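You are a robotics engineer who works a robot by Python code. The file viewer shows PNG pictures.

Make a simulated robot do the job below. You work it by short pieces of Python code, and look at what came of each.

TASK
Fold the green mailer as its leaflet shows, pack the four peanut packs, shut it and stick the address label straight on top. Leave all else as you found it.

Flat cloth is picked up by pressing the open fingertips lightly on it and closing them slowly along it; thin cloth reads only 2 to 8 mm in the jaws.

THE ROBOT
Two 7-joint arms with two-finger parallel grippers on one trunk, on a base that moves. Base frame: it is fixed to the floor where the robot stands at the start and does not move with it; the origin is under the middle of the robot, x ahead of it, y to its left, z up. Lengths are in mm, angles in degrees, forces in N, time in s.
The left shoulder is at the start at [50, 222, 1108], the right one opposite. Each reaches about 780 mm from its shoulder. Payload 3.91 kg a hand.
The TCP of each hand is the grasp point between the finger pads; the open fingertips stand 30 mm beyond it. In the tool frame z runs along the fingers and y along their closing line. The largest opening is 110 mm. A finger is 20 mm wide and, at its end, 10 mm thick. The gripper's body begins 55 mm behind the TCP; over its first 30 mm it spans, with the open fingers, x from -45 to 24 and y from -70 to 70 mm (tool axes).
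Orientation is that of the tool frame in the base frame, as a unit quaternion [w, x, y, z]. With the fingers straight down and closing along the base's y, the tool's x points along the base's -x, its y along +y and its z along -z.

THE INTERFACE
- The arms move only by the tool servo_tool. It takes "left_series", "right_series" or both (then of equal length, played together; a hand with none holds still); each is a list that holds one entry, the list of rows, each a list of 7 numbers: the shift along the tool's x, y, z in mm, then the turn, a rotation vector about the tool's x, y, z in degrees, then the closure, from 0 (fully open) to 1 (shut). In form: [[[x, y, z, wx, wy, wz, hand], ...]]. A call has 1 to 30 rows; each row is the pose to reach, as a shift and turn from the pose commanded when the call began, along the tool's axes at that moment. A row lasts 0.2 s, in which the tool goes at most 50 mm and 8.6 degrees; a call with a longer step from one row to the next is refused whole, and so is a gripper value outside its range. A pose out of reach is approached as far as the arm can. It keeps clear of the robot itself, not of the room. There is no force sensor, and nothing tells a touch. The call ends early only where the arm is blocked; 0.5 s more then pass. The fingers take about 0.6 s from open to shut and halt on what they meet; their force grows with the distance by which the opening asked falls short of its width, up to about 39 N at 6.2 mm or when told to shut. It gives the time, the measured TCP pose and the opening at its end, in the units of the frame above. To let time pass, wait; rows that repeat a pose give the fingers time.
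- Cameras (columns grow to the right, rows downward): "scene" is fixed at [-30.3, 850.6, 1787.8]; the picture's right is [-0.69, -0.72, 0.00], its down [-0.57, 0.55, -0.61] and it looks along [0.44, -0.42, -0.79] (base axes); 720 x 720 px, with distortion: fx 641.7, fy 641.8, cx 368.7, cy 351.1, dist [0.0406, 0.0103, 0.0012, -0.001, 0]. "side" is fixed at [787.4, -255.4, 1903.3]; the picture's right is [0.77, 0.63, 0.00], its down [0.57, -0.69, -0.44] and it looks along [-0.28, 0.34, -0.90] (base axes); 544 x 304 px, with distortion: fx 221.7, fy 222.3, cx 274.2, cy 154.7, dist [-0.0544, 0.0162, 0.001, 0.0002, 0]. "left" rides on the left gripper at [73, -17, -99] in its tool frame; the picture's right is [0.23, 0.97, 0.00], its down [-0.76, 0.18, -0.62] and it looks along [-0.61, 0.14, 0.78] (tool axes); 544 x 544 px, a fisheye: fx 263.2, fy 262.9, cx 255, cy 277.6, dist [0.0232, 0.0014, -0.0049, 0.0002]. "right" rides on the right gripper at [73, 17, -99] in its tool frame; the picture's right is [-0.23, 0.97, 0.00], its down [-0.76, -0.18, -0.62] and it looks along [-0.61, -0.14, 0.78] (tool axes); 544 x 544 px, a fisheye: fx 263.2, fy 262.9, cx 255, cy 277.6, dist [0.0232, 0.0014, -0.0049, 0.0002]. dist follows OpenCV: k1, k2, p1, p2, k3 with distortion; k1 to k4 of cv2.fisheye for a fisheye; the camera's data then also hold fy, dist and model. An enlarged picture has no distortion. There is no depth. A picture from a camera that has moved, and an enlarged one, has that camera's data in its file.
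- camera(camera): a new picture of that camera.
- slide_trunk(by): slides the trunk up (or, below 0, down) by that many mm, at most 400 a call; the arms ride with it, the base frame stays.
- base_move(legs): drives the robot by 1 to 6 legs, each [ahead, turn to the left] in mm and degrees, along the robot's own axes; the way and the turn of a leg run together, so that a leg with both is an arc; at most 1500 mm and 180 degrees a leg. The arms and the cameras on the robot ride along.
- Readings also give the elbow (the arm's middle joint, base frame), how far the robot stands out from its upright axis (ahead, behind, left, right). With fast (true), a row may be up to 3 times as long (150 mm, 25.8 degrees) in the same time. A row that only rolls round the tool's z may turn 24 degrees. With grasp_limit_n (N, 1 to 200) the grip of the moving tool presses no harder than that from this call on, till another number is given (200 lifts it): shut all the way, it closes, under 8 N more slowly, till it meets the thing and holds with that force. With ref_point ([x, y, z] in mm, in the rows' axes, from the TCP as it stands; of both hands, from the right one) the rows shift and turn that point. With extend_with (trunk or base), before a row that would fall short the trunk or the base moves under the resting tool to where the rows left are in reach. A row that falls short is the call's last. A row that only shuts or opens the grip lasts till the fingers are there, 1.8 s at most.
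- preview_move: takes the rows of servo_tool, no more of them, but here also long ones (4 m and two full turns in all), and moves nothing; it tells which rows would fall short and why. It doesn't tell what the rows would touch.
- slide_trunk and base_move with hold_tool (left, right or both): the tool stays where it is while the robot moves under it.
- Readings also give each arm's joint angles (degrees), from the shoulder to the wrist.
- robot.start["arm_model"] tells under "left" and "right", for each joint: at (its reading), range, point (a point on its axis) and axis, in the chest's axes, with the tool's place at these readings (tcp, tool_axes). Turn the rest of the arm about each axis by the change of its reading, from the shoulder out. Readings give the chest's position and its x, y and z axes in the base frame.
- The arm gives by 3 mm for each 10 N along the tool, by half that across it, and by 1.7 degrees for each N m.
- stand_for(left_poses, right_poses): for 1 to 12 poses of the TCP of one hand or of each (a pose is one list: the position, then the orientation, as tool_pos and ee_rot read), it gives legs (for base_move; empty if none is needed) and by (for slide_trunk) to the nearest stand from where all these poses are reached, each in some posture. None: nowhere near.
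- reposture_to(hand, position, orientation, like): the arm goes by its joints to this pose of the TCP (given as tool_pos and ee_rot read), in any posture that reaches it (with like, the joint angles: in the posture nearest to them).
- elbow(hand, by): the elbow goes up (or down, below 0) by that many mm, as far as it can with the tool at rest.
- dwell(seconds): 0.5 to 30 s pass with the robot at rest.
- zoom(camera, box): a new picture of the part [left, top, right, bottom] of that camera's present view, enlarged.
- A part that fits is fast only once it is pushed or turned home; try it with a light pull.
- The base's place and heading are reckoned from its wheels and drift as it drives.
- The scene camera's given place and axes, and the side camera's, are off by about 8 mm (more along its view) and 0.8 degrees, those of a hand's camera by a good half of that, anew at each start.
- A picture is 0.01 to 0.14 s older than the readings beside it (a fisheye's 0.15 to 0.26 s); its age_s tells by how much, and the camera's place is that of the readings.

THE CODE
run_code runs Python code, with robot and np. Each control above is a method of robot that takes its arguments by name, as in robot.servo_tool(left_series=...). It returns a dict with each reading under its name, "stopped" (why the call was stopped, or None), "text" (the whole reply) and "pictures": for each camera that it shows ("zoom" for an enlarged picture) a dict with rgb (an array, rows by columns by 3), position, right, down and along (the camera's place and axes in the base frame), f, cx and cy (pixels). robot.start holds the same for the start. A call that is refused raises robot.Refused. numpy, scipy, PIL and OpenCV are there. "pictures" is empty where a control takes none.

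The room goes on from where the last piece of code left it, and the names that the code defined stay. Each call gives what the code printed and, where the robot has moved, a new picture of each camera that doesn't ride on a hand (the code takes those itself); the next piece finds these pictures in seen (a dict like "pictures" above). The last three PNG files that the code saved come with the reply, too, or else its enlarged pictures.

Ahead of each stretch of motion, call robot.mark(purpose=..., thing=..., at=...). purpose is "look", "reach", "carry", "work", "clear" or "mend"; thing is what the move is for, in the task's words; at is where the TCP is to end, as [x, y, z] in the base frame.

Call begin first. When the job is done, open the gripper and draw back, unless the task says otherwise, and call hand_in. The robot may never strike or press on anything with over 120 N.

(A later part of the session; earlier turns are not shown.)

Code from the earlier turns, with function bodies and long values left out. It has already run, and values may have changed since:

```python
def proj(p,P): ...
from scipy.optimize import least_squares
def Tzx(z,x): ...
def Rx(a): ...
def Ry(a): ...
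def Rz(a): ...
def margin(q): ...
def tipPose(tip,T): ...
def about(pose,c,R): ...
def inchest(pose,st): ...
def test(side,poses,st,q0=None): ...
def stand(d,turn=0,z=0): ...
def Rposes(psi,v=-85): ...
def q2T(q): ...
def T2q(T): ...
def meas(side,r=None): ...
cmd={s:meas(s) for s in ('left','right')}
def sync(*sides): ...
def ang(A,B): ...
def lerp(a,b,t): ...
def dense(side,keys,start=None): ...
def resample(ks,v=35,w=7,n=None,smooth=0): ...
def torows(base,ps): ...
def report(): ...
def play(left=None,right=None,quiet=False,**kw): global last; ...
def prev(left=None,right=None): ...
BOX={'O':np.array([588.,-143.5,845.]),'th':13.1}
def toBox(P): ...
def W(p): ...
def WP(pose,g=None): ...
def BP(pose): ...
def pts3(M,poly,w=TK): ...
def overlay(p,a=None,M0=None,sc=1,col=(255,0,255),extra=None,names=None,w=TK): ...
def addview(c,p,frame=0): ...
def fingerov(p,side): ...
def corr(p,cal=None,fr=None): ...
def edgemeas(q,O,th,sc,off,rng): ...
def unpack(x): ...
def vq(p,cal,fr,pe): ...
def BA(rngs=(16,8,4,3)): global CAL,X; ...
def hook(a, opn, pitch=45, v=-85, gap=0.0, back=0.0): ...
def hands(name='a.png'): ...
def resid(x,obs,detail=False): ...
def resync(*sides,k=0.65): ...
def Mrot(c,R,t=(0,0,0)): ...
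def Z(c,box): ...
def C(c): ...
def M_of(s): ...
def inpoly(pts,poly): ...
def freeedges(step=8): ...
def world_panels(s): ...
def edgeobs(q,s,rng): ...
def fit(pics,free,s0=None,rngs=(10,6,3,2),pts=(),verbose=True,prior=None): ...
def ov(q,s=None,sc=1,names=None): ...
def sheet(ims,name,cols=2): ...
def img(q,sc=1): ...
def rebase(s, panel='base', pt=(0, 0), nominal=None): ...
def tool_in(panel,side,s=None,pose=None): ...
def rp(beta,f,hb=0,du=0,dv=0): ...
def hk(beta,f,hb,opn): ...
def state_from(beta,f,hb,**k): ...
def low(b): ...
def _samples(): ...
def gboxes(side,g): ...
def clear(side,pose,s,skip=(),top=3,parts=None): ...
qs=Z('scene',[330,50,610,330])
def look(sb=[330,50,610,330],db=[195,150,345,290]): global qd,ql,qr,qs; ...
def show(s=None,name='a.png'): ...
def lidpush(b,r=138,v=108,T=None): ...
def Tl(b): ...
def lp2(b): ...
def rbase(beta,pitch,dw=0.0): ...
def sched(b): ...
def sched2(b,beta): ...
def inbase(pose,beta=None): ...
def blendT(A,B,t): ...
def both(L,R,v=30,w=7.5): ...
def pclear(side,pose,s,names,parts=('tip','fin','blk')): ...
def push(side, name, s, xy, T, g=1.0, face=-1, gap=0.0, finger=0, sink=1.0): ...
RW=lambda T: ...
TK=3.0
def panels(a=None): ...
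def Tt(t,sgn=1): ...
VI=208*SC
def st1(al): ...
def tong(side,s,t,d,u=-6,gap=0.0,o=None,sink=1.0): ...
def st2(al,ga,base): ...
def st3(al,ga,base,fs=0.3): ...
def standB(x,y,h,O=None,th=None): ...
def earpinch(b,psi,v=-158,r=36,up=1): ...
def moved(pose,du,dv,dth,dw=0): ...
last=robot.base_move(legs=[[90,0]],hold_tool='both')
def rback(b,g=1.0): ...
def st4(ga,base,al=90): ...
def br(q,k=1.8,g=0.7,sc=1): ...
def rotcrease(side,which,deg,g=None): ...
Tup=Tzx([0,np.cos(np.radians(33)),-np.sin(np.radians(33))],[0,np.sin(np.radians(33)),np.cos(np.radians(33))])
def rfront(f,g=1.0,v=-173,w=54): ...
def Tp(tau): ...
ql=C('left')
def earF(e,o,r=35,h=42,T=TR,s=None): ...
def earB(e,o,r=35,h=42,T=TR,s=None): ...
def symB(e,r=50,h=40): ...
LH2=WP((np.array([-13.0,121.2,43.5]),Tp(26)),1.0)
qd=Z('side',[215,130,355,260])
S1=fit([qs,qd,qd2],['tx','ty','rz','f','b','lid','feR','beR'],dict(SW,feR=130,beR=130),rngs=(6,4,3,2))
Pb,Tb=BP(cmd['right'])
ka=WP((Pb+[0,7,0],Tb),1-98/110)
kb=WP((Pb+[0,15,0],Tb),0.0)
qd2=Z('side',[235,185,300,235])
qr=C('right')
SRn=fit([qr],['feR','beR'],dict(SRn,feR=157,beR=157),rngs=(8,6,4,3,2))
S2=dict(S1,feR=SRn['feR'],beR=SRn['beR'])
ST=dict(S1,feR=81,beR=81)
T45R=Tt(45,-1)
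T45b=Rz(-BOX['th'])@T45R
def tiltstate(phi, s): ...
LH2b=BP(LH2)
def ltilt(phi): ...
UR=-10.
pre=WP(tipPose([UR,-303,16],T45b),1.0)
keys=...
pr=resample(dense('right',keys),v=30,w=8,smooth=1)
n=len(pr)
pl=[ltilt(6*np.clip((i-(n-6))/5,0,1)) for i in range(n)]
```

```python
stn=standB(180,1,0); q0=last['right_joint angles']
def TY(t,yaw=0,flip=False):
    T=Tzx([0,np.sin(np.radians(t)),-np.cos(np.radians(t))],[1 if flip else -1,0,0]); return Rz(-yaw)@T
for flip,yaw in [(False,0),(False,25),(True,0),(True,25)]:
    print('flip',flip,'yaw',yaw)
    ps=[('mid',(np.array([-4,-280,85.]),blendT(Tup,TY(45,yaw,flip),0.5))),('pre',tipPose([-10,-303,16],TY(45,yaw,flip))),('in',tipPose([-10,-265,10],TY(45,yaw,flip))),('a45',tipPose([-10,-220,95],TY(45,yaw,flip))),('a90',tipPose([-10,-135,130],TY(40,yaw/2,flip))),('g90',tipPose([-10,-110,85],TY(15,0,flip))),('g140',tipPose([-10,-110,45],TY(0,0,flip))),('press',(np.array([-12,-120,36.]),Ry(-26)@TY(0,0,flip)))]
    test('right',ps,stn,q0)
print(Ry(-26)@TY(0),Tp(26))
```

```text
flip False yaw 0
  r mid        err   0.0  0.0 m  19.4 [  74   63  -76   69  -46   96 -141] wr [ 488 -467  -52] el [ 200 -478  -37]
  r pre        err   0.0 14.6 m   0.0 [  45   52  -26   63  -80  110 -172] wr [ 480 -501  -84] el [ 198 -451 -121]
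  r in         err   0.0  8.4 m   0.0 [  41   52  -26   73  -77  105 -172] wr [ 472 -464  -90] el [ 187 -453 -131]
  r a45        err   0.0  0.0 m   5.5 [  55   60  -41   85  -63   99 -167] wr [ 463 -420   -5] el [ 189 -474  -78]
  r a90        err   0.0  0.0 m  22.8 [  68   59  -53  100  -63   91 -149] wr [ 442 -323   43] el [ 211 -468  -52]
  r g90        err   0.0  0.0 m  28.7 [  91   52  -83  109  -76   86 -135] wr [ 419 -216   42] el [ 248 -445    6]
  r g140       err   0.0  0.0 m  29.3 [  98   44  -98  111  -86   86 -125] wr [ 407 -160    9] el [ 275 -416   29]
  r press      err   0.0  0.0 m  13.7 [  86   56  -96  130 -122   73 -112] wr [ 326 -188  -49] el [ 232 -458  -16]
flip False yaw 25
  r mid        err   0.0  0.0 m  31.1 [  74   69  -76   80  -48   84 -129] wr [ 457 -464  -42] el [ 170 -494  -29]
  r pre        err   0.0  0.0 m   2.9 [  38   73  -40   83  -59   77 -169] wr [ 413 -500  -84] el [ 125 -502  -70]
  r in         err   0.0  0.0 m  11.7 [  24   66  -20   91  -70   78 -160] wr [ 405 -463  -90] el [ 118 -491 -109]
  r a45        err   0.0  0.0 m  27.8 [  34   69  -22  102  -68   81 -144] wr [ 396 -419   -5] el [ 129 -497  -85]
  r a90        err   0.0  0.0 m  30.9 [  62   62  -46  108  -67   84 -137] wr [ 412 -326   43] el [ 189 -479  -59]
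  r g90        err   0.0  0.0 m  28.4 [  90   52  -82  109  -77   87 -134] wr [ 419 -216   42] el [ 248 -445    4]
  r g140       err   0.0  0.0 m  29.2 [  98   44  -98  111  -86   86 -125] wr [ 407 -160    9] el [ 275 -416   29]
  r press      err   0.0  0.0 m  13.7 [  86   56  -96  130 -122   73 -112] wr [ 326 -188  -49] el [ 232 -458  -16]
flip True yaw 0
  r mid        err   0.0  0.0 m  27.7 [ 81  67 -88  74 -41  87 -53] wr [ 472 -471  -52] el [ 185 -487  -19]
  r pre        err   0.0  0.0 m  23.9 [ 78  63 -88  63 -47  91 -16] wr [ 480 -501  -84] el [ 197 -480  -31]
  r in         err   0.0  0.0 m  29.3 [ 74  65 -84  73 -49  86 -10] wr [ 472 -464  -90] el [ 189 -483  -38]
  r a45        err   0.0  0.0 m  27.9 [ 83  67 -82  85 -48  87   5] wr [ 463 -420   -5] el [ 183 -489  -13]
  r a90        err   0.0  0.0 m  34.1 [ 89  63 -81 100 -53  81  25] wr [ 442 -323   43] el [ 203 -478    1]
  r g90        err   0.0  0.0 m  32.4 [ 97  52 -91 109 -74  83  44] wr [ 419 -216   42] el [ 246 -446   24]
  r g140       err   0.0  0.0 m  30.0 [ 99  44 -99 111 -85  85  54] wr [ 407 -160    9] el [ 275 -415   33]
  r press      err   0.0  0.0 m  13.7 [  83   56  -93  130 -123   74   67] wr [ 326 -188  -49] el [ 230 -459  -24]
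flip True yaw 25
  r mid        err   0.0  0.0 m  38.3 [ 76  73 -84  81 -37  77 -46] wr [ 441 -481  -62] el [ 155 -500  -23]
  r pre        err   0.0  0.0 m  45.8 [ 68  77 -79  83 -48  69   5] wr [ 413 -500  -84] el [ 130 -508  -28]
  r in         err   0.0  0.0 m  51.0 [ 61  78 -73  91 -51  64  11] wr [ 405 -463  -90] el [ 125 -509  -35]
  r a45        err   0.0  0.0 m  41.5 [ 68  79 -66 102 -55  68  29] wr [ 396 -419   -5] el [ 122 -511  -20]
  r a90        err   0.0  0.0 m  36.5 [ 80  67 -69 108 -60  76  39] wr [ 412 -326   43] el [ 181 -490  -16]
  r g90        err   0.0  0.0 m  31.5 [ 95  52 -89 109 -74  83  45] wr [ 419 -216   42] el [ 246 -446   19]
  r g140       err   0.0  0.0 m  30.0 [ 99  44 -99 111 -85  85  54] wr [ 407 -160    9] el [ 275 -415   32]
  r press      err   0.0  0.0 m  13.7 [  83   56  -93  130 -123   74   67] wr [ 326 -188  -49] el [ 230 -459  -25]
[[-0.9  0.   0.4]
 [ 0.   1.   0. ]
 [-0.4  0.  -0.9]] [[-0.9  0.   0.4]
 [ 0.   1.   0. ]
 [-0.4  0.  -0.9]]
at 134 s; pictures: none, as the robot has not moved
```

```python
def stR(al,ga,base=None):
    s_=np.interp(ga,[0,85,135,170,180],[0,40,55,68,70]); return dict(base or ST,wR=al,sR=s_,iR=ga-s_,feR=max(81,min(90,al+20)),beR=max(81,min(90,al+20)))
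def tongR(s,Tb,d,u=-10,o=None,gap=0.0):
    T=RW(Tb)
    def at(o): return push('right','iR',s,(u,-(VI+d)),T,g=1-o/110,finger=1)
    if o is not None: return at(o)
    o=108.
    for _ in range(14):
        L=at(o); c=[x[0] for x in pclear('right',L,s,['wR','sR'],('tip-','fin-')) if x[2]!='table'][0]-gap
        if abs(c)<0.2: break
        o=max(0,o-c)
    return L
YW=35
pre=WP(tipPose([-25,-305,17],TY(45,YW)),1.0)
keys=[WP((np.array([0.5,-120,61.]),Tup),1-70/110),WP((np.array([0,-152,62.]),Tup),1-56/110),WP((np.array([0,-190,66.]),Tup),1-45/110),
      WP((np.array([-20,-275,85.]),blendT(Tup,TY(45,YW),0.6)),1.0),WP((np.array([-40,-333,70.]),TY(45,YW)),1.0),pre]
pr=resample(dense('right',keys),v=30,w=8,smooth=1)
n=len(pr); pl=[ltilt(6*np.clip((i-(n-6))/5,0,1)) for i in range(n)]
for i,p in enumerate(pr):
    ph=4*np.clip((i-(n-6))/5,0,1)
    print(toBox(p[0]).round(),round(110*(1-p[2])),clear('right',p,tiltstate(ph,ST),top=2,skip=('feR','beR') if i<3 else ()))
ins=WP(tipPose([-15,-268,12],TY(45,YW)),1.0); print(clear('right',ins,tiltstate(4,ST)))
LK=[]
for al,ga,t,yw,d,o in [(15,0,45,35,66,0),(30,0,45,35,63,0),(45,0,45,32,60,0),(60,0,45,26,57,10),(75,0,45,18,56,30),(90,0,45,10,55,50),(90,30,42,4,55,65),(90,60,35,0,55,None),(90,85,24,0,54,None),(90,110,12,0,53,None),(90,135,3,0,53,None),(90,155,0,0,56,None)]:
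    s=stR(al,ga); p=tongR(s,TY(t,yw),d,o=o); LK.append(p); print(al,ga,toBox(p[0]).round(),round(110*(1-p[2])),clear('right',p,s,top=3,skip=('iR',)))
prev(right=pr+resample(dense('right',[ins]+LK,start=pre),v=30))
```

```text
[   1. -122.   61.] 73 [(23.3, 'body', 'flR'), (28.4, 'fin-', 'front')]
[   0. -152.   62.] 57 [(33.3, 'body', 'flR'), (34.6, 'tip+', 'wR')]
[  -0. -181.   65.] 47 [(37.3, 'tip-', 'wR'), (37.6, 'tip+', 'wR')]
[  -4. -204.   69.] 37 [(37.3, 'tip-', 'wR'), (39.2, 'tip-', 'sR')]
[  -7. -221.   73.] 28 [(38.4, 'tip-', 'iR'), (38.4, 'tip-', 'sR')]
[ -11. -237.   76.] 20 [(40.4, 'tip-', 'iR'), (43.2, 'tip-', 'table')]
[ -15. -252.   80.] 12 [(43.8, 'tip-', 'iR'), (46.6, 'tip-', 'table')]
[ -19. -268.   81.] 7 [(44.9, 'tip-', 'iR'), (47.7, 'tip-', 'table')]
[ -23. -283.   81.] 2 [(41.0, 'tip-', 'iR'), (48.0, 'tip+', 'iR')]
[ -28. -299.   79.] 0 [(36.1, 'tip-', 'iR'), (41.4, 'tip+', 'iR')]
[ -34. -315.   75.] 0 [(31.7, 'tip-', 'iR'), (36.2, 'tip+', 'iR')]
[ -39. -328.   64.] 0 [(29.8, 'tip+', 'iR'), (29.8, 'tip-', 'iR')]
[ -37. -322.   38.] 0 [(9.9, 'tip-', 'table'), (13.2, 'tip+', 'iR')]
[(-5.1, 'tip+', 'iR'), (-2.9, 'fin-', 'iR'), (-2.4, 'fin+', 'iR')]
15 0 [ -22. -292.   35.] 0 [(6.8, 'tip-', 'table'), (13.9, 'tip+', 'table'), (18.1, 'fin-', 'table')]
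30 0 [ -22. -276.   80.] 0 [(51.6, 'tip-', 'table'), (56.1, 'tip+', 'sR'), (58.6, 'tip+', 'table')]
45 0 [ -21. -252.  113.] 0 [(55.1, 'tip+', 'sR'), (55.4, 'tip-', 'sR'), (61.5, 'tip+', 'wR')]
60 0 [ -21. -225.  132.] 10 [(52.0, 'tip-', 'sR'), (52.6, 'tip+', 'sR'), (58.1, 'tip-', 'wR')]
75 0 [ -19. -198.  141.] 30 [(47.9, 'tip-', 'sR'), (51.7, 'tip+', 'sR'), (53.0, 'tip-', 'wR')]
90 0 [ -16. -169.  139.] 50 [(42.9, 'tip-', 'sR'), (45.6, 'tip-', 'wR'), (50.2, 'tip-', 'feR')]
90 30 [ -12. -144.  130.] 65 [(24.0, 'tip-', 'sR'), (24.1, 'tip-', 'wR'), (29.3, 'tip-', 'feR')]
90 60 [  -9. -117.  117.] 57 [(-0.0, 'tip-', 'sR'), (-0.0, 'tip-', 'wR'), (5.9, 'tip-', 'feR')]
90 85 [  -9. -109.  102.] 60 [(0.1, 'tip-', 'wR'), (3.0, 'tip-', 'feR'), (6.0, 'tip-', 'sR')]
90 110 [  -9. -104.   89.] 53 [(0.0, 'tip-', 'wR'), (2.9, 'tip-', 'feR'), (4.6, 'fin-', 'sR')]
90 135 [  -9. -105.   74.] 41 [(-0.0, 'tip-', 'wR'), (1.0, 'fin-', 'wR'), (1.6, 'fin-', 'sR')]
90 155 [  -9. -109.   62.] 30 [(-0.0, 'fin-', 'sR'), (-0.0, 'fin-', 'wR'), (0.0, 'tip-', 'wR')]
29 rows: every row is in reach
at 134 s; pictures: scene, side
```

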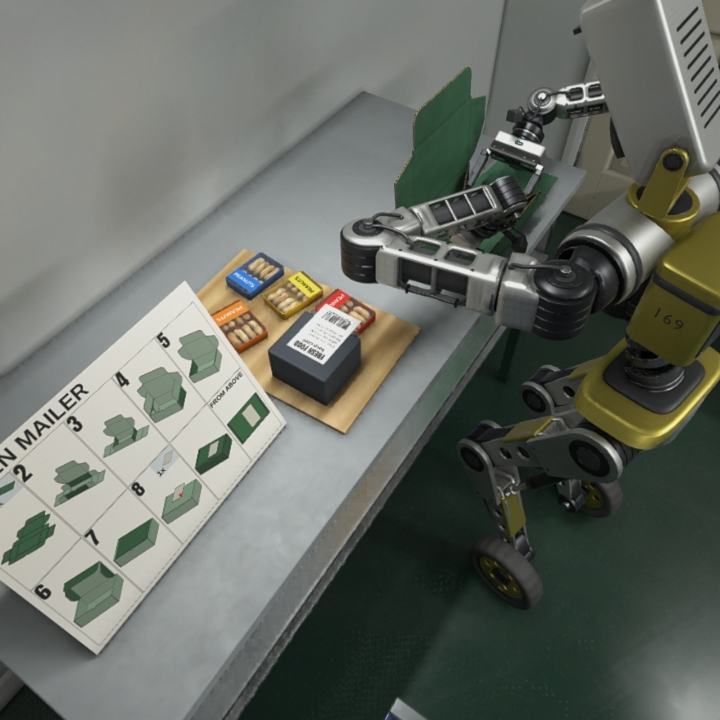

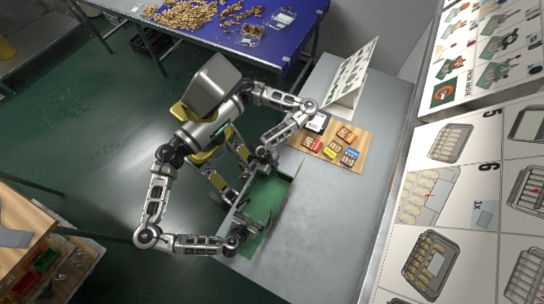

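```python
robot.mark(purpose='reach',thing='right side wall of the green mailer',at=pre[0].tolist())
play(left=pl,right=pr,grasp_limit_n=200)
look([310,50,640,340],[215,130,355,260])
S1=fit([qs,qd],['tx','ty','tz','rx','rz','b','lid','wR','feR','beR'],tiltstate(4.5,ST),rngs=(10,7,4,3,2))
SRn=fit([qr],['tx','ty','tz','wR','feR','beR'],S1,rngs=(5,3,2))
for s in (S1,SRn): print(toBox((world_panels(s)['iR'][0]@np.array([0,-278.5,0,1]))[:3]))
sheet([ov(qs,S1,0.75),ov(qd,S1),ov(ql,S1),ov(qr,SRn)],'a.png')
```

```text
t 136.7 rows 13
 left: pos [534.4  70.9 896.8] box [-13.6 125.8  46.8] d [-0.6 -0.2  3.1] da 0.6 w 8.8 q [  85   30  -96  133 -125   94  -63]
 right: pos [ 604.2 -371.9  887.2] box [ -38.1 -321.8   37.2] d [-0.9  0.6 -1. ] da 0.1 w 0.0 q [  79   85  -95   93  -46   57 -169]
n [144, 101] tx=0.7(0.1) ty=1.5(0.2) tz=12.0(0.3) rx=-5.2(0.1) rz=0.3(0.0) b=84.5(0.4) lid=0.0(0.5) wR=-0.3(0.2) feR=96.3(0.9) beR=95.4(0.7)
n [53] tx=1.8(0.4) ty=3.1(0.4) tz=10.2(0.4) wR=-0.1(0.2) feR=82.6(23.9) beR=95.9(25.0)
[   2.2 -275.9   36.6]
[   3.3 -274.2   35.4]
at 137 s; pictures: scene, side, a.png
```

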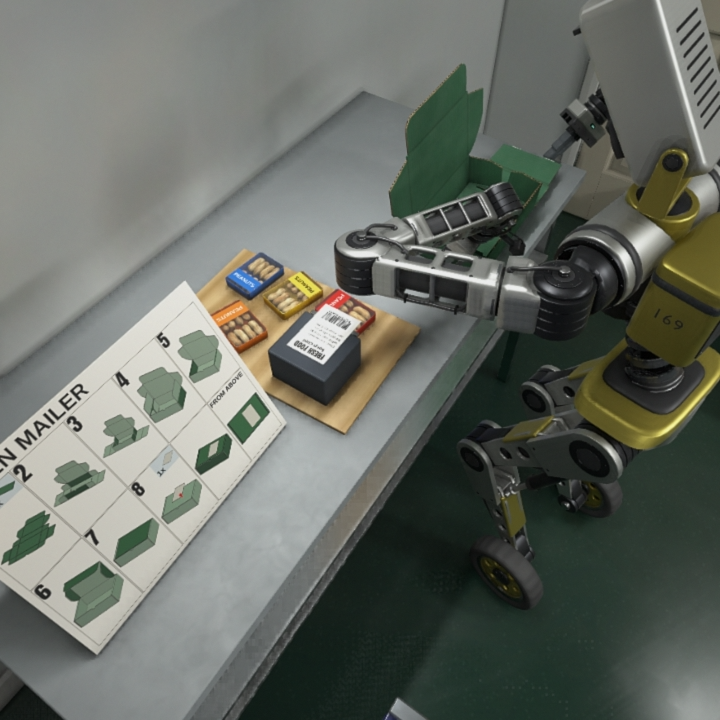

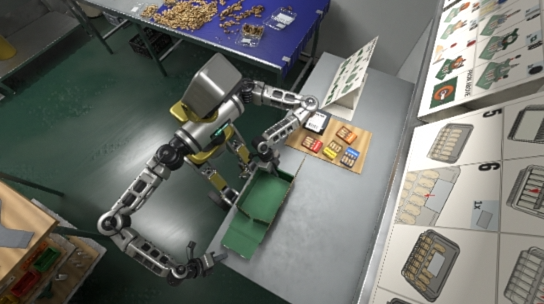

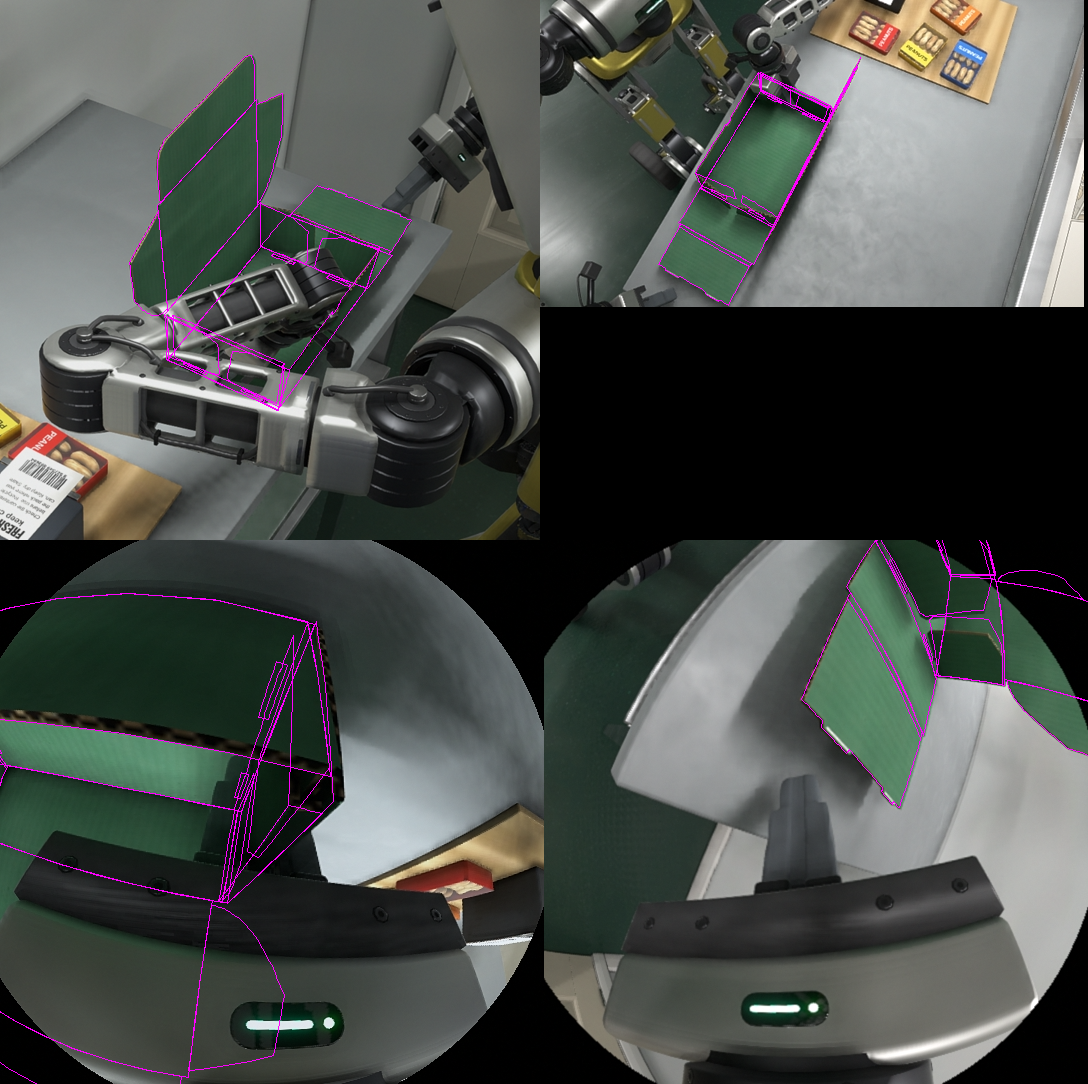

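```python
ST=dict(ST,feR=96,beR=96,tx=1.0,ty=2.0,rz=0.3)
def stR(al,ga,base=None):
    s_=np.interp(ga,[0,85,135,170,180],[0,40,55,68,70]); return dict(base or ST,wR=al,sR=s_,iR=ga-s_)
LK=[]
for al,ga,t,yw,d,o in [(18,0,45,35,63,0),(30,0,45,35,61,0),(45,0,45,32,59,0),(60,0,45,26,57,10),(75,0,45,18,56,30),(90,0,45,10,55,50),(90,30,42,4,55,64),(90,60,35,0,55,63),(90,85,24,0,54,63)]:
    s=stR(al,ga); LK.append(tongR(s,TY(t,yw),d,o=o))
ins=WP(tipPose([-16,-264,14],TY(45,YW)),1.0)
a=resample(dense('right',[ins]),v=22)
b=resample(dense('right',LK,start=ins),v=17,w=6)
pl=[ltilt(6)]*len(a)+[ltilt(x) for x in (4,2,0)]
robot.mark(purpose='work',thing='right side wall of the green mailer',at=LK[-1][0].tolist())
k=len(a)+7
print(len(a),len(b),[toBox(p[0]).round().tolist() for p in b])
play(left=pl,right=(a+b)[:k])
look([310,50,640,340],[215,130,355,260])
rest_=(a+b)[k:]
S1=fit([qs,qd],['tx','ty','tz','rx','rz','b','lid','wR','iR'],stR(50,4),rngs=(12,8,5,3,2))
sheet([ov(qs,S1,0.75),ov(qd,S1),ov(ql,S1),ov(qr,S1)],'a.png')
```

```text
2 16 [[-22.0, -285.0, 47.0], [-22.0, -280.0, 63.0], [-22.0, -273.0, 78.0], [-21.0, -263.0, 92.0], [-21.0, -254.0, 106.0], [-21.0, -242.0, 118.0], [-20.0, -229.0, 128.0], [-20.0, -214.0, 135.0], [-19.0, -198.0, 140.0], [-17.0, -182.0, 140.0], [-15.0, -165.0, 138.0], [-13.0, -149.0, 133.0], [-11.0, -134.0, 125.0], [-9.0, -120.0, 116.0], [-9.0, -114.0, 109.0], [-9.0, -109.0, 101.0]]
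t 139.1 rows 9
 left: pos [535.9  66.5 896.2] box [-13.  121.2  46.2] d [-0.   0.   2.7] da 0.6 w 8.9 q [  86   25  -96  129 -122   98  -64]
 right: pos [ 600.5 -277.5  977.2] box [ -21.9 -228.7  127.2] d [-1.4  0.4 -0.9] da 0.5 w 7.9 q [  92   81  -92  106  -53   62 -148]
n [133, 101] tx=1.4(0.1) ty=2.1(0.4) tz=1.7(0.3) rx=-0.2(0.1) rz=1.0(0.0) b=84.9(0.4) lid=-0.5(0.6) wR=50.8(0.6) iR=13.3(0.9)
at 139 s; pictures: scene, side, a.png
```

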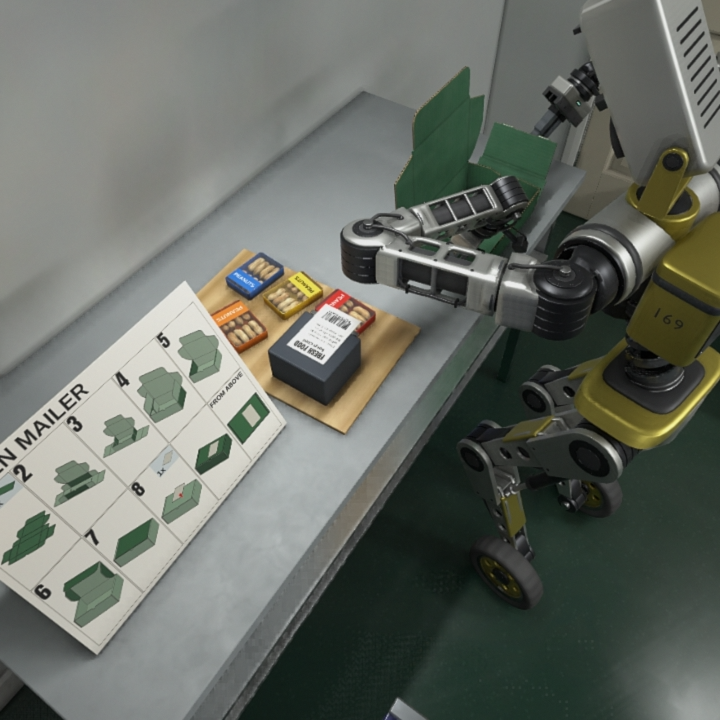

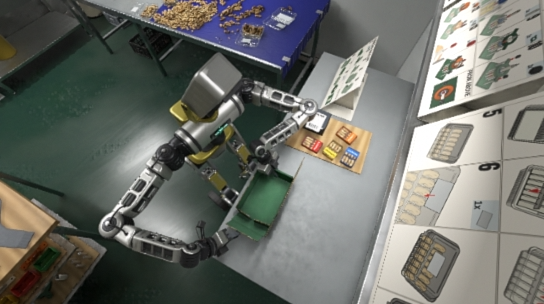

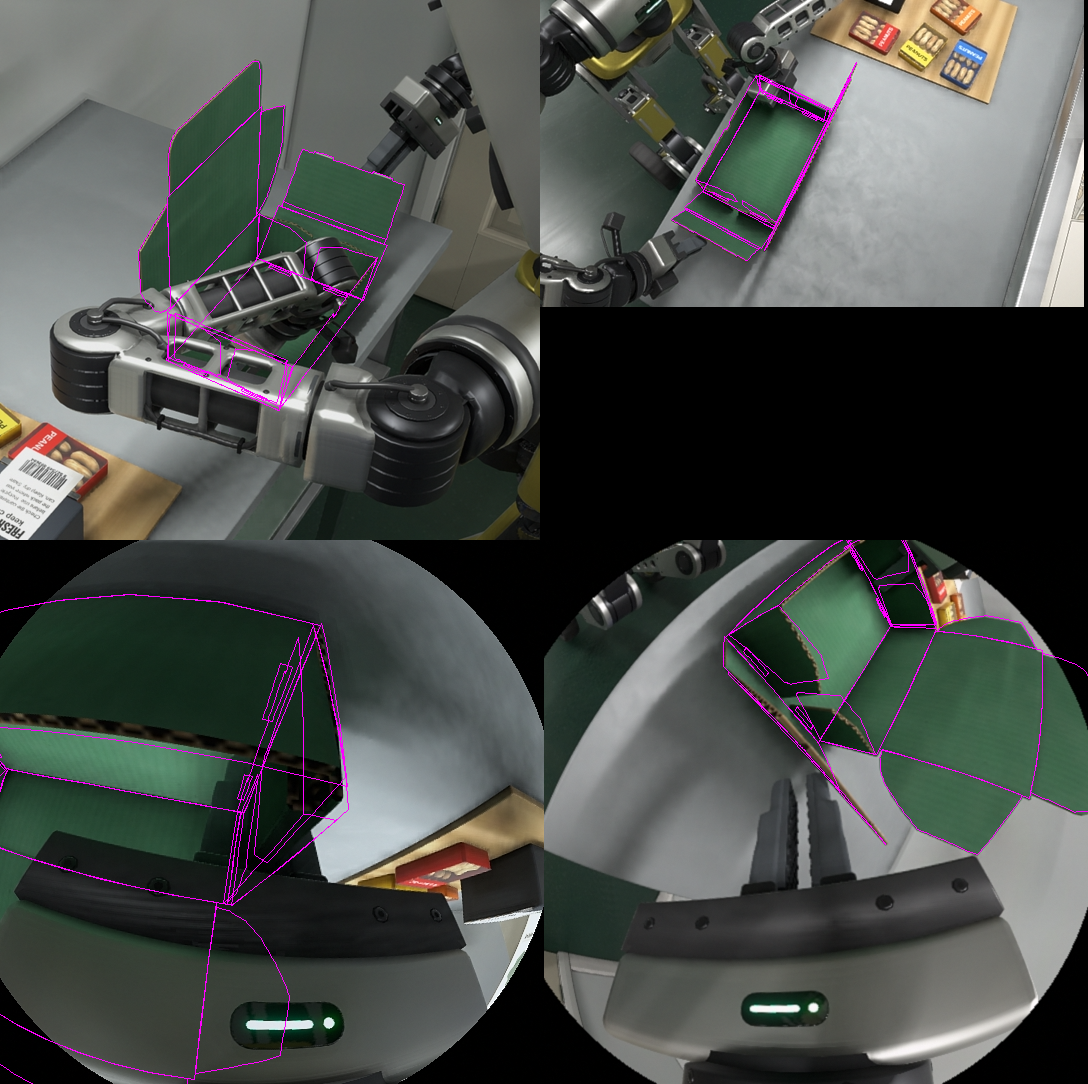

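```python
play(right=rest_)
look([310,50,640,340],[215,130,355,260])
S1=fit([qs,qd],['tx','ty','rz','b','lid','wR','iR'],stR(90,85),rngs=(8,5,3,2))
SRn=fit([qr],['tx','ty','wR','iR'],S1,rngs=(4,3,2))
sheet([ov(qs,S1,0.75),ov(qd,S1),br(qr),ov(qr,SRn)],'a.png')
```

```text
t 141.4 rows 9
 left: pos [535.4  66.3 896.2] box [-13.5 121.1  46.2] d [-0.5 -0.1  2.7] da 0.3 w 8.8 q [  86   25  -96  129 -122   98  -64]
 right: pos [ 587.6 -158.6  950.7] box [  -9.6 -109.7  100.7] d [-1.  -0.5 -0.5] da 0.3 w 63.5 q [  98   55  -97  109  -68   72 -142]
n [109, 55] tx=-0.1(0.1) ty=-0.4(0.4) rz=0.4(0.1) b=83.6(0.5) lid=1.1(0.6) wR=99.3(0.7) iR=27.6(1.3)
n [28] tx=-2.9(0.4) ty=4.0(0.7) wR=109.7(2.4) iR=4.9(4.7)
at 141 s; pictures: scene, side, a.png
```

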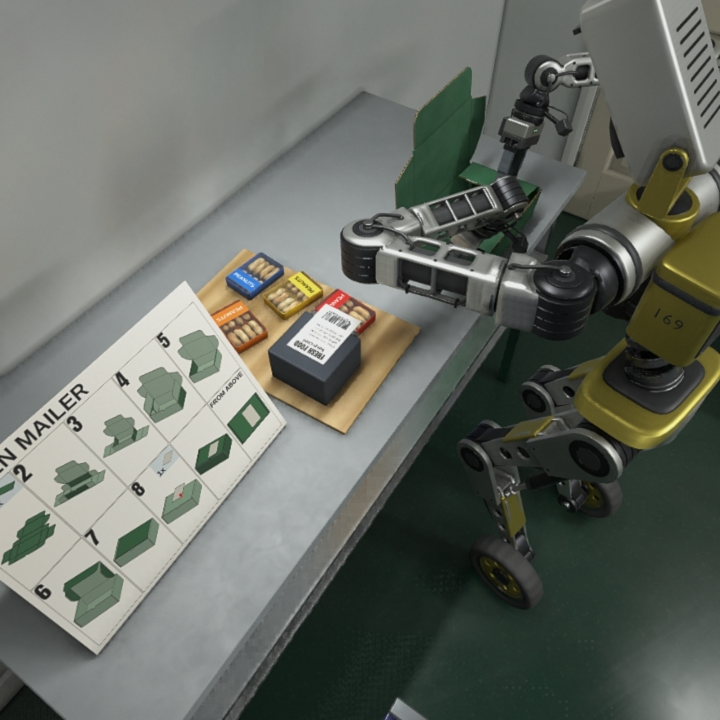

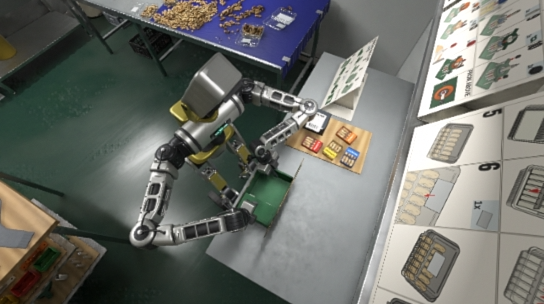

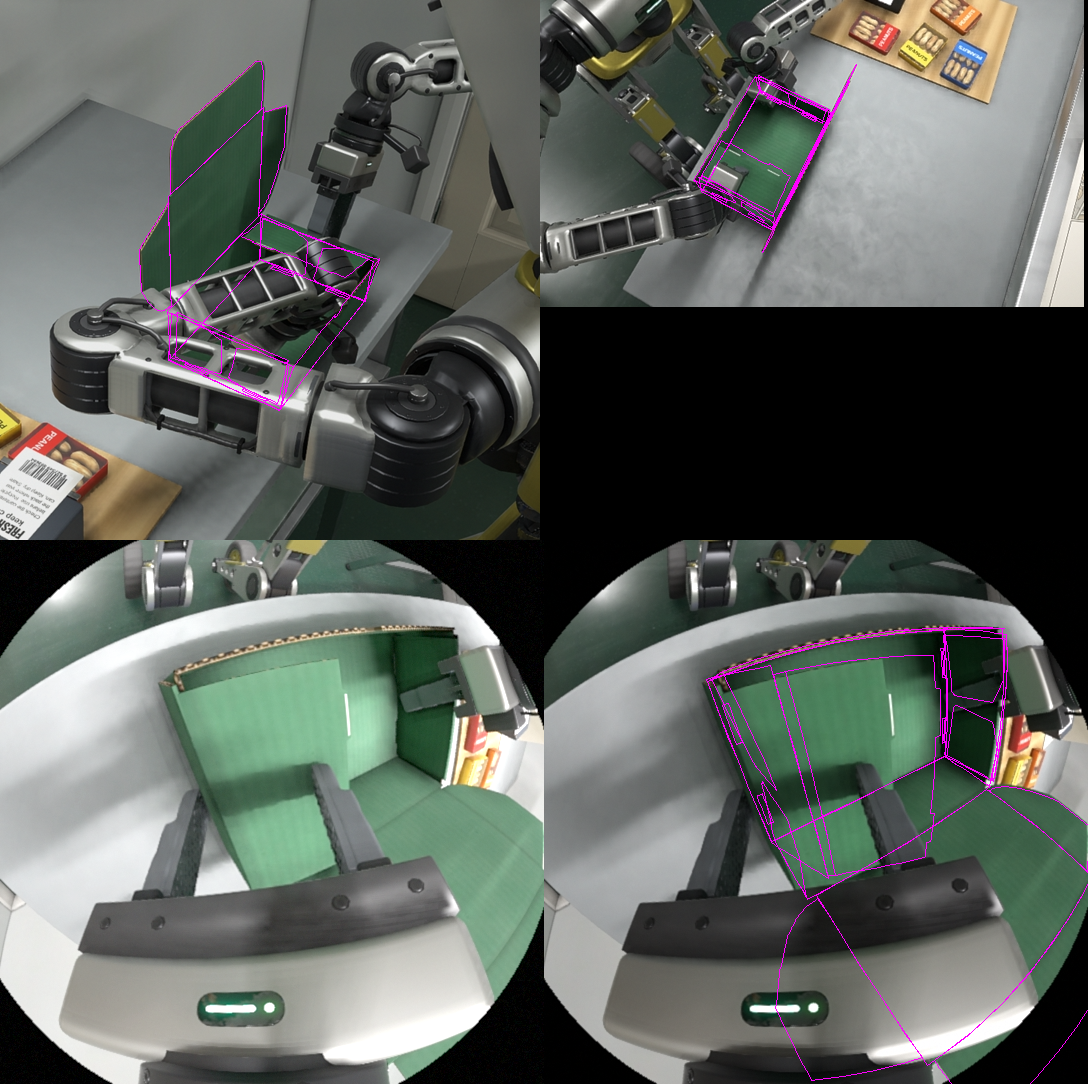

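```python
def pfit(pts,free,s0,prior=None):
    x0=np.array([s0[k] for k in free],float); sig=np.array([(prior or {}).get(k,25.) for k in free])
    def f(x):
        wp=world_panels(dict(s0,**dict(zip(free,x)))); r=[]
        for q,n,xy,uv in pts:
            P=wp[n][0]@np.array([xy[0],xy[1],xy[2] if len(xy)>2 else TK/2,1]); r.append((proj(q,P[:3])[0]-uv)/1.0)
        return np.r_[np.concatenate(r),(x-x0)/sig]
    res=least_squares(f,x0); s=dict(s0,**dict(zip(free,res.x)))
    print(' '.join(f'{k}={s[k]:.1f}' for k in free),'res',np.round(res.fun[:-len(free)],1)); return s
z1=Z('right',[145,110,215,180]); z2=Z('right',[310,105,390,205])
s0=stR(90,85)
sheet([ov(z1,s0),ov(z2,s0),br(z1),ov(qr,s0)],'a.png')
```

```text
at 141 s; pictures: a.png
```

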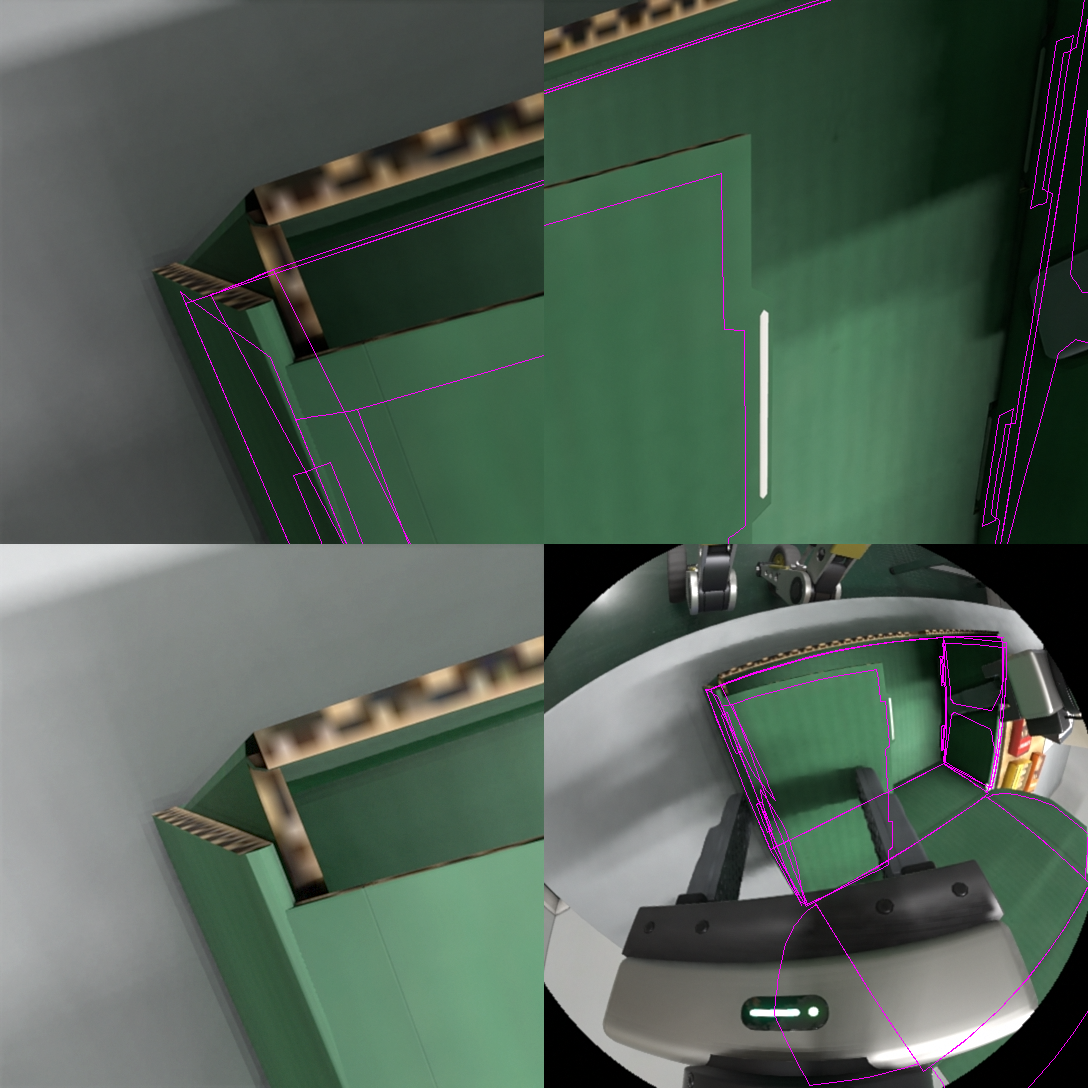

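```python
pts=[(z1,'wR',(-80.6,-123.4,0),(153,270)),(z1,'wR',(-80.6,-199.3,0),(247,310)),(z1,'front',(-154.7,-120.4),(258,207)),(z2,'iR',(-73.5,-278.5,0),(206,134)),(z1,'iR',(-76.2,-205.8,0),(364,342)),(z2,'iR',(-55.4,-281.4,0),(227,305))]
SRn=pfit(pts,['tx','ty','tz','wR','sR','iR','f'],dict(stR(90,85),sR=75,iR=10),prior={'tz':2})
SRn2=fit([qr],['tx','ty','rz'],SRn,rngs=(2,))
sheet([ov(z1,SRn),ov(z2,SRn),ov(qr,SRn),ov(qr,SRn2)],'a.png')
```

```text
tx=-2.2 ty=2.2 tz=-0.2 wR=90.8 sR=107.0 iR=-29.5 f=84.7 res [ 3.  -5.1  0.7  1.5 -2.6  1.  -0.3  2.1 -0.5  1.2  1.1 -3.3]
n [27] tx=-2.2(0.5) ty=2.8(0.8) rz=0.6(0.2)
at 141 s; pictures: a.png
```

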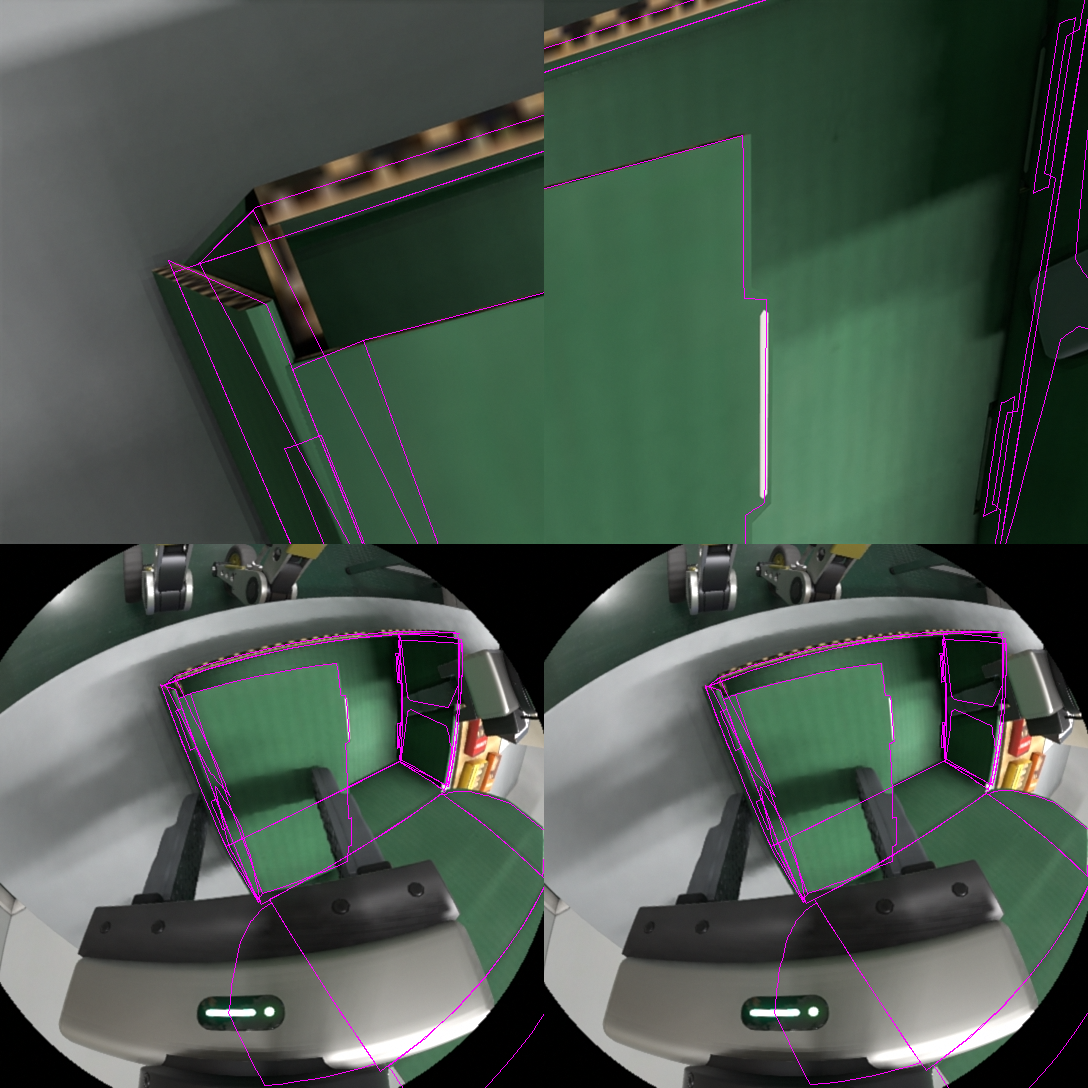

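```python
BR=dict(ST,tx=-2.2,ty=2.4,rz=0.4,feR=91,beR=91)
def stR2(ga,s_): return dict(BR,wR=90.3,sR=s_,iR=ga-s_)
K=[]
for ga,s_,t,pi,d,u in [(100,78,16,0,52,-10),(120,72,8,5,51,-9),(140,68,2,12,52,-7),(155,70,0,20,55,-4),(165,72,0,25,58,-2)]:
    s=stR2(ga,s_); p=tongR(s,Ry(-pi)@TY(t),d,u=u,gap=0.3); K.append(p); print(ga,toBox(p[0]).round(),round(110*(1-p[2])),clear('right',p,s,top=4,skip=('iR',)))
pa=resample(dense('right',K[:3]),v=8,w=5)
robot.mark(purpose='work',thing='right inner wall of the green mailer',at=K[2][0].tolist())
prev(right=pa+resample(dense('right',K[3:],start=K[2]),v=8,w=5))
play(right=pa)
look([310,50,640,340],[215,130,355,260]); z1=Z('right',[150,80,250,180]); z4=Z('left',[0,60,200,260])
sheet([ov(qr,stR2(140,68)),br(z1),ov(qd,stR2(140,68)),br(qs,sc=0.75)],'a.png')
```

```text
100 [ -12. -103.   92.] 57 [(0.4, 'tip-', 'wR'), (3.7, 'tip-', 'feR'), (6.0, 'tip-', 'sR'), (6.1, 'fin-', 'sR')]
120 [ -13. -102.   83.] 50 [(0.3, 'tip-', 'wR'), (3.5, 'fin-', 'wR'), (4.2, 'fin-', 'sR'), (4.2, 'tip-', 'feR')]
140 [ -15. -104.   72.] 40 [(0.4, 'tip-', 'wR'), (1.2, 'fin-', 'wR'), (1.8, 'fin-', 'sR'), (4.3, 'tip-', 'feR')]
155 [ -16. -107.   60.] 32 [(0.3, 'tip-', 'wR'), (0.4, 'fin-', 'sR'), (0.4, 'fin-', 'wR'), (4.0, 'fin-', 'feR')]
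165 [ -16. -111.   52.] 24 [(0.3, 'fin-', 'wR'), (0.3, 'tip-', 'wR'), (0.4, 'fin-', 'sR'), (3.9, 'fin-', 'feR')]
9 rows: every row is in reach
t 143.0 rows 6
 left: pos [534.4  65.4 895.6] box [-14.7 120.5  45.6] d [-1.7 -0.7  2.1] da 0.4 w 8.8 q [  86   25  -96  129 -122   98  -64]
 right: pos [ 581.3 -153.8  923.7] box [ -14.8 -103.7   73.7] d [-0.1 -0.1  2. ] da 0.2 w 40.7 q [ 103   49 -105  122  -96   73 -118]
at 143 s; pictures: scene, side, a.png
```

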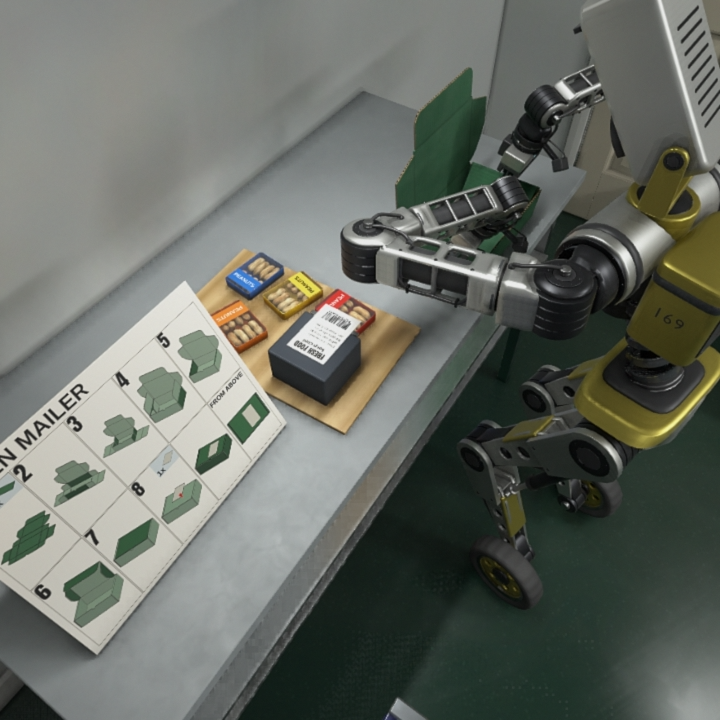

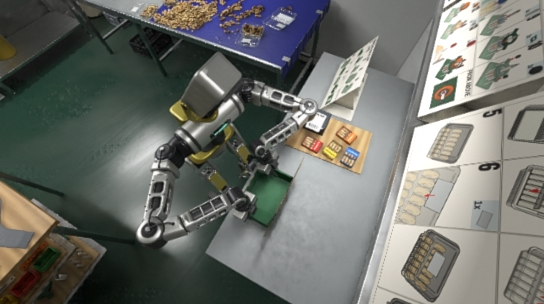

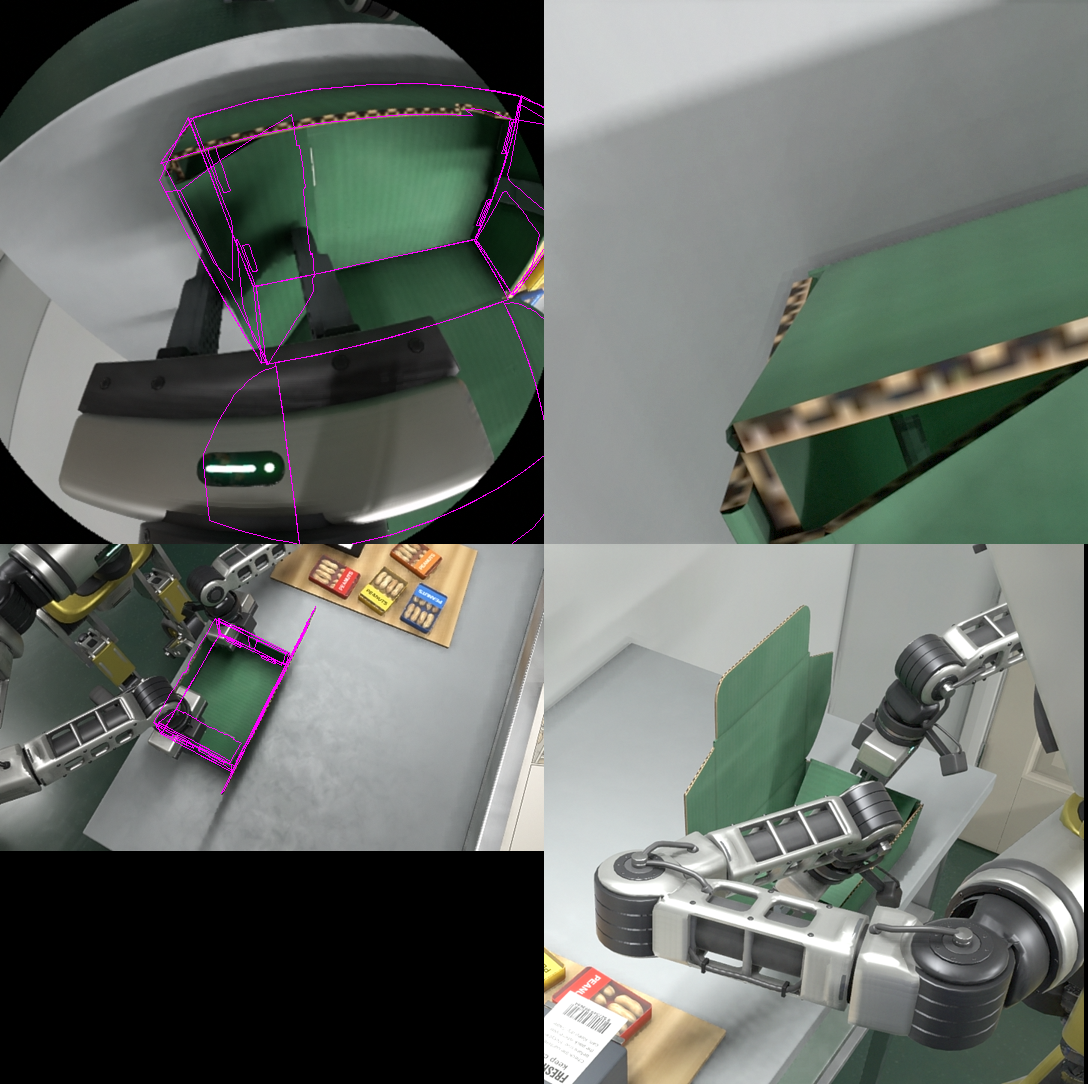

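```python
TP=Ry(-26)@TY(0)
kf=WP((np.array([-15.5,-118.0,44.0]),TP),1-8.7/110)
kp=WP((np.array([-14.0,-118.0,32.0]),TP),1-8.7/110)
robot.mark(purpose='work',thing='right inner wall of the green mailer',at=kp[0].tolist())
play(right=resample(dense('right',K[3:]+[kf]),v=6,w=5)+resample(dense('right',[kp],start=kf),n=3))
look([310,50,640,340],[215,130,355,260])
z1=Z('right',[150,240,260,350])
sheet([br(qr),br(z1,g=0.5),br(qd),br(ql)],'a.png')
```

```text
t 145.8 rows 9
 left: pos [534.5  65.6 895.6] box [-14.6 120.6  45.6] d [-1.6 -0.6  2.1] da 0.4 w 8.8 q [  86   25  -96  129 -122   98  -64]
 right: pos [ 583.7 -169.   888.5] box [ -15.6 -119.1   38.5] d [-1.6 -1.1  6.5] da 0.4 w 9.1 q [  97   54 -110  131 -122   67 -108]
at 146 s; pictures: scene, side, a.png
```

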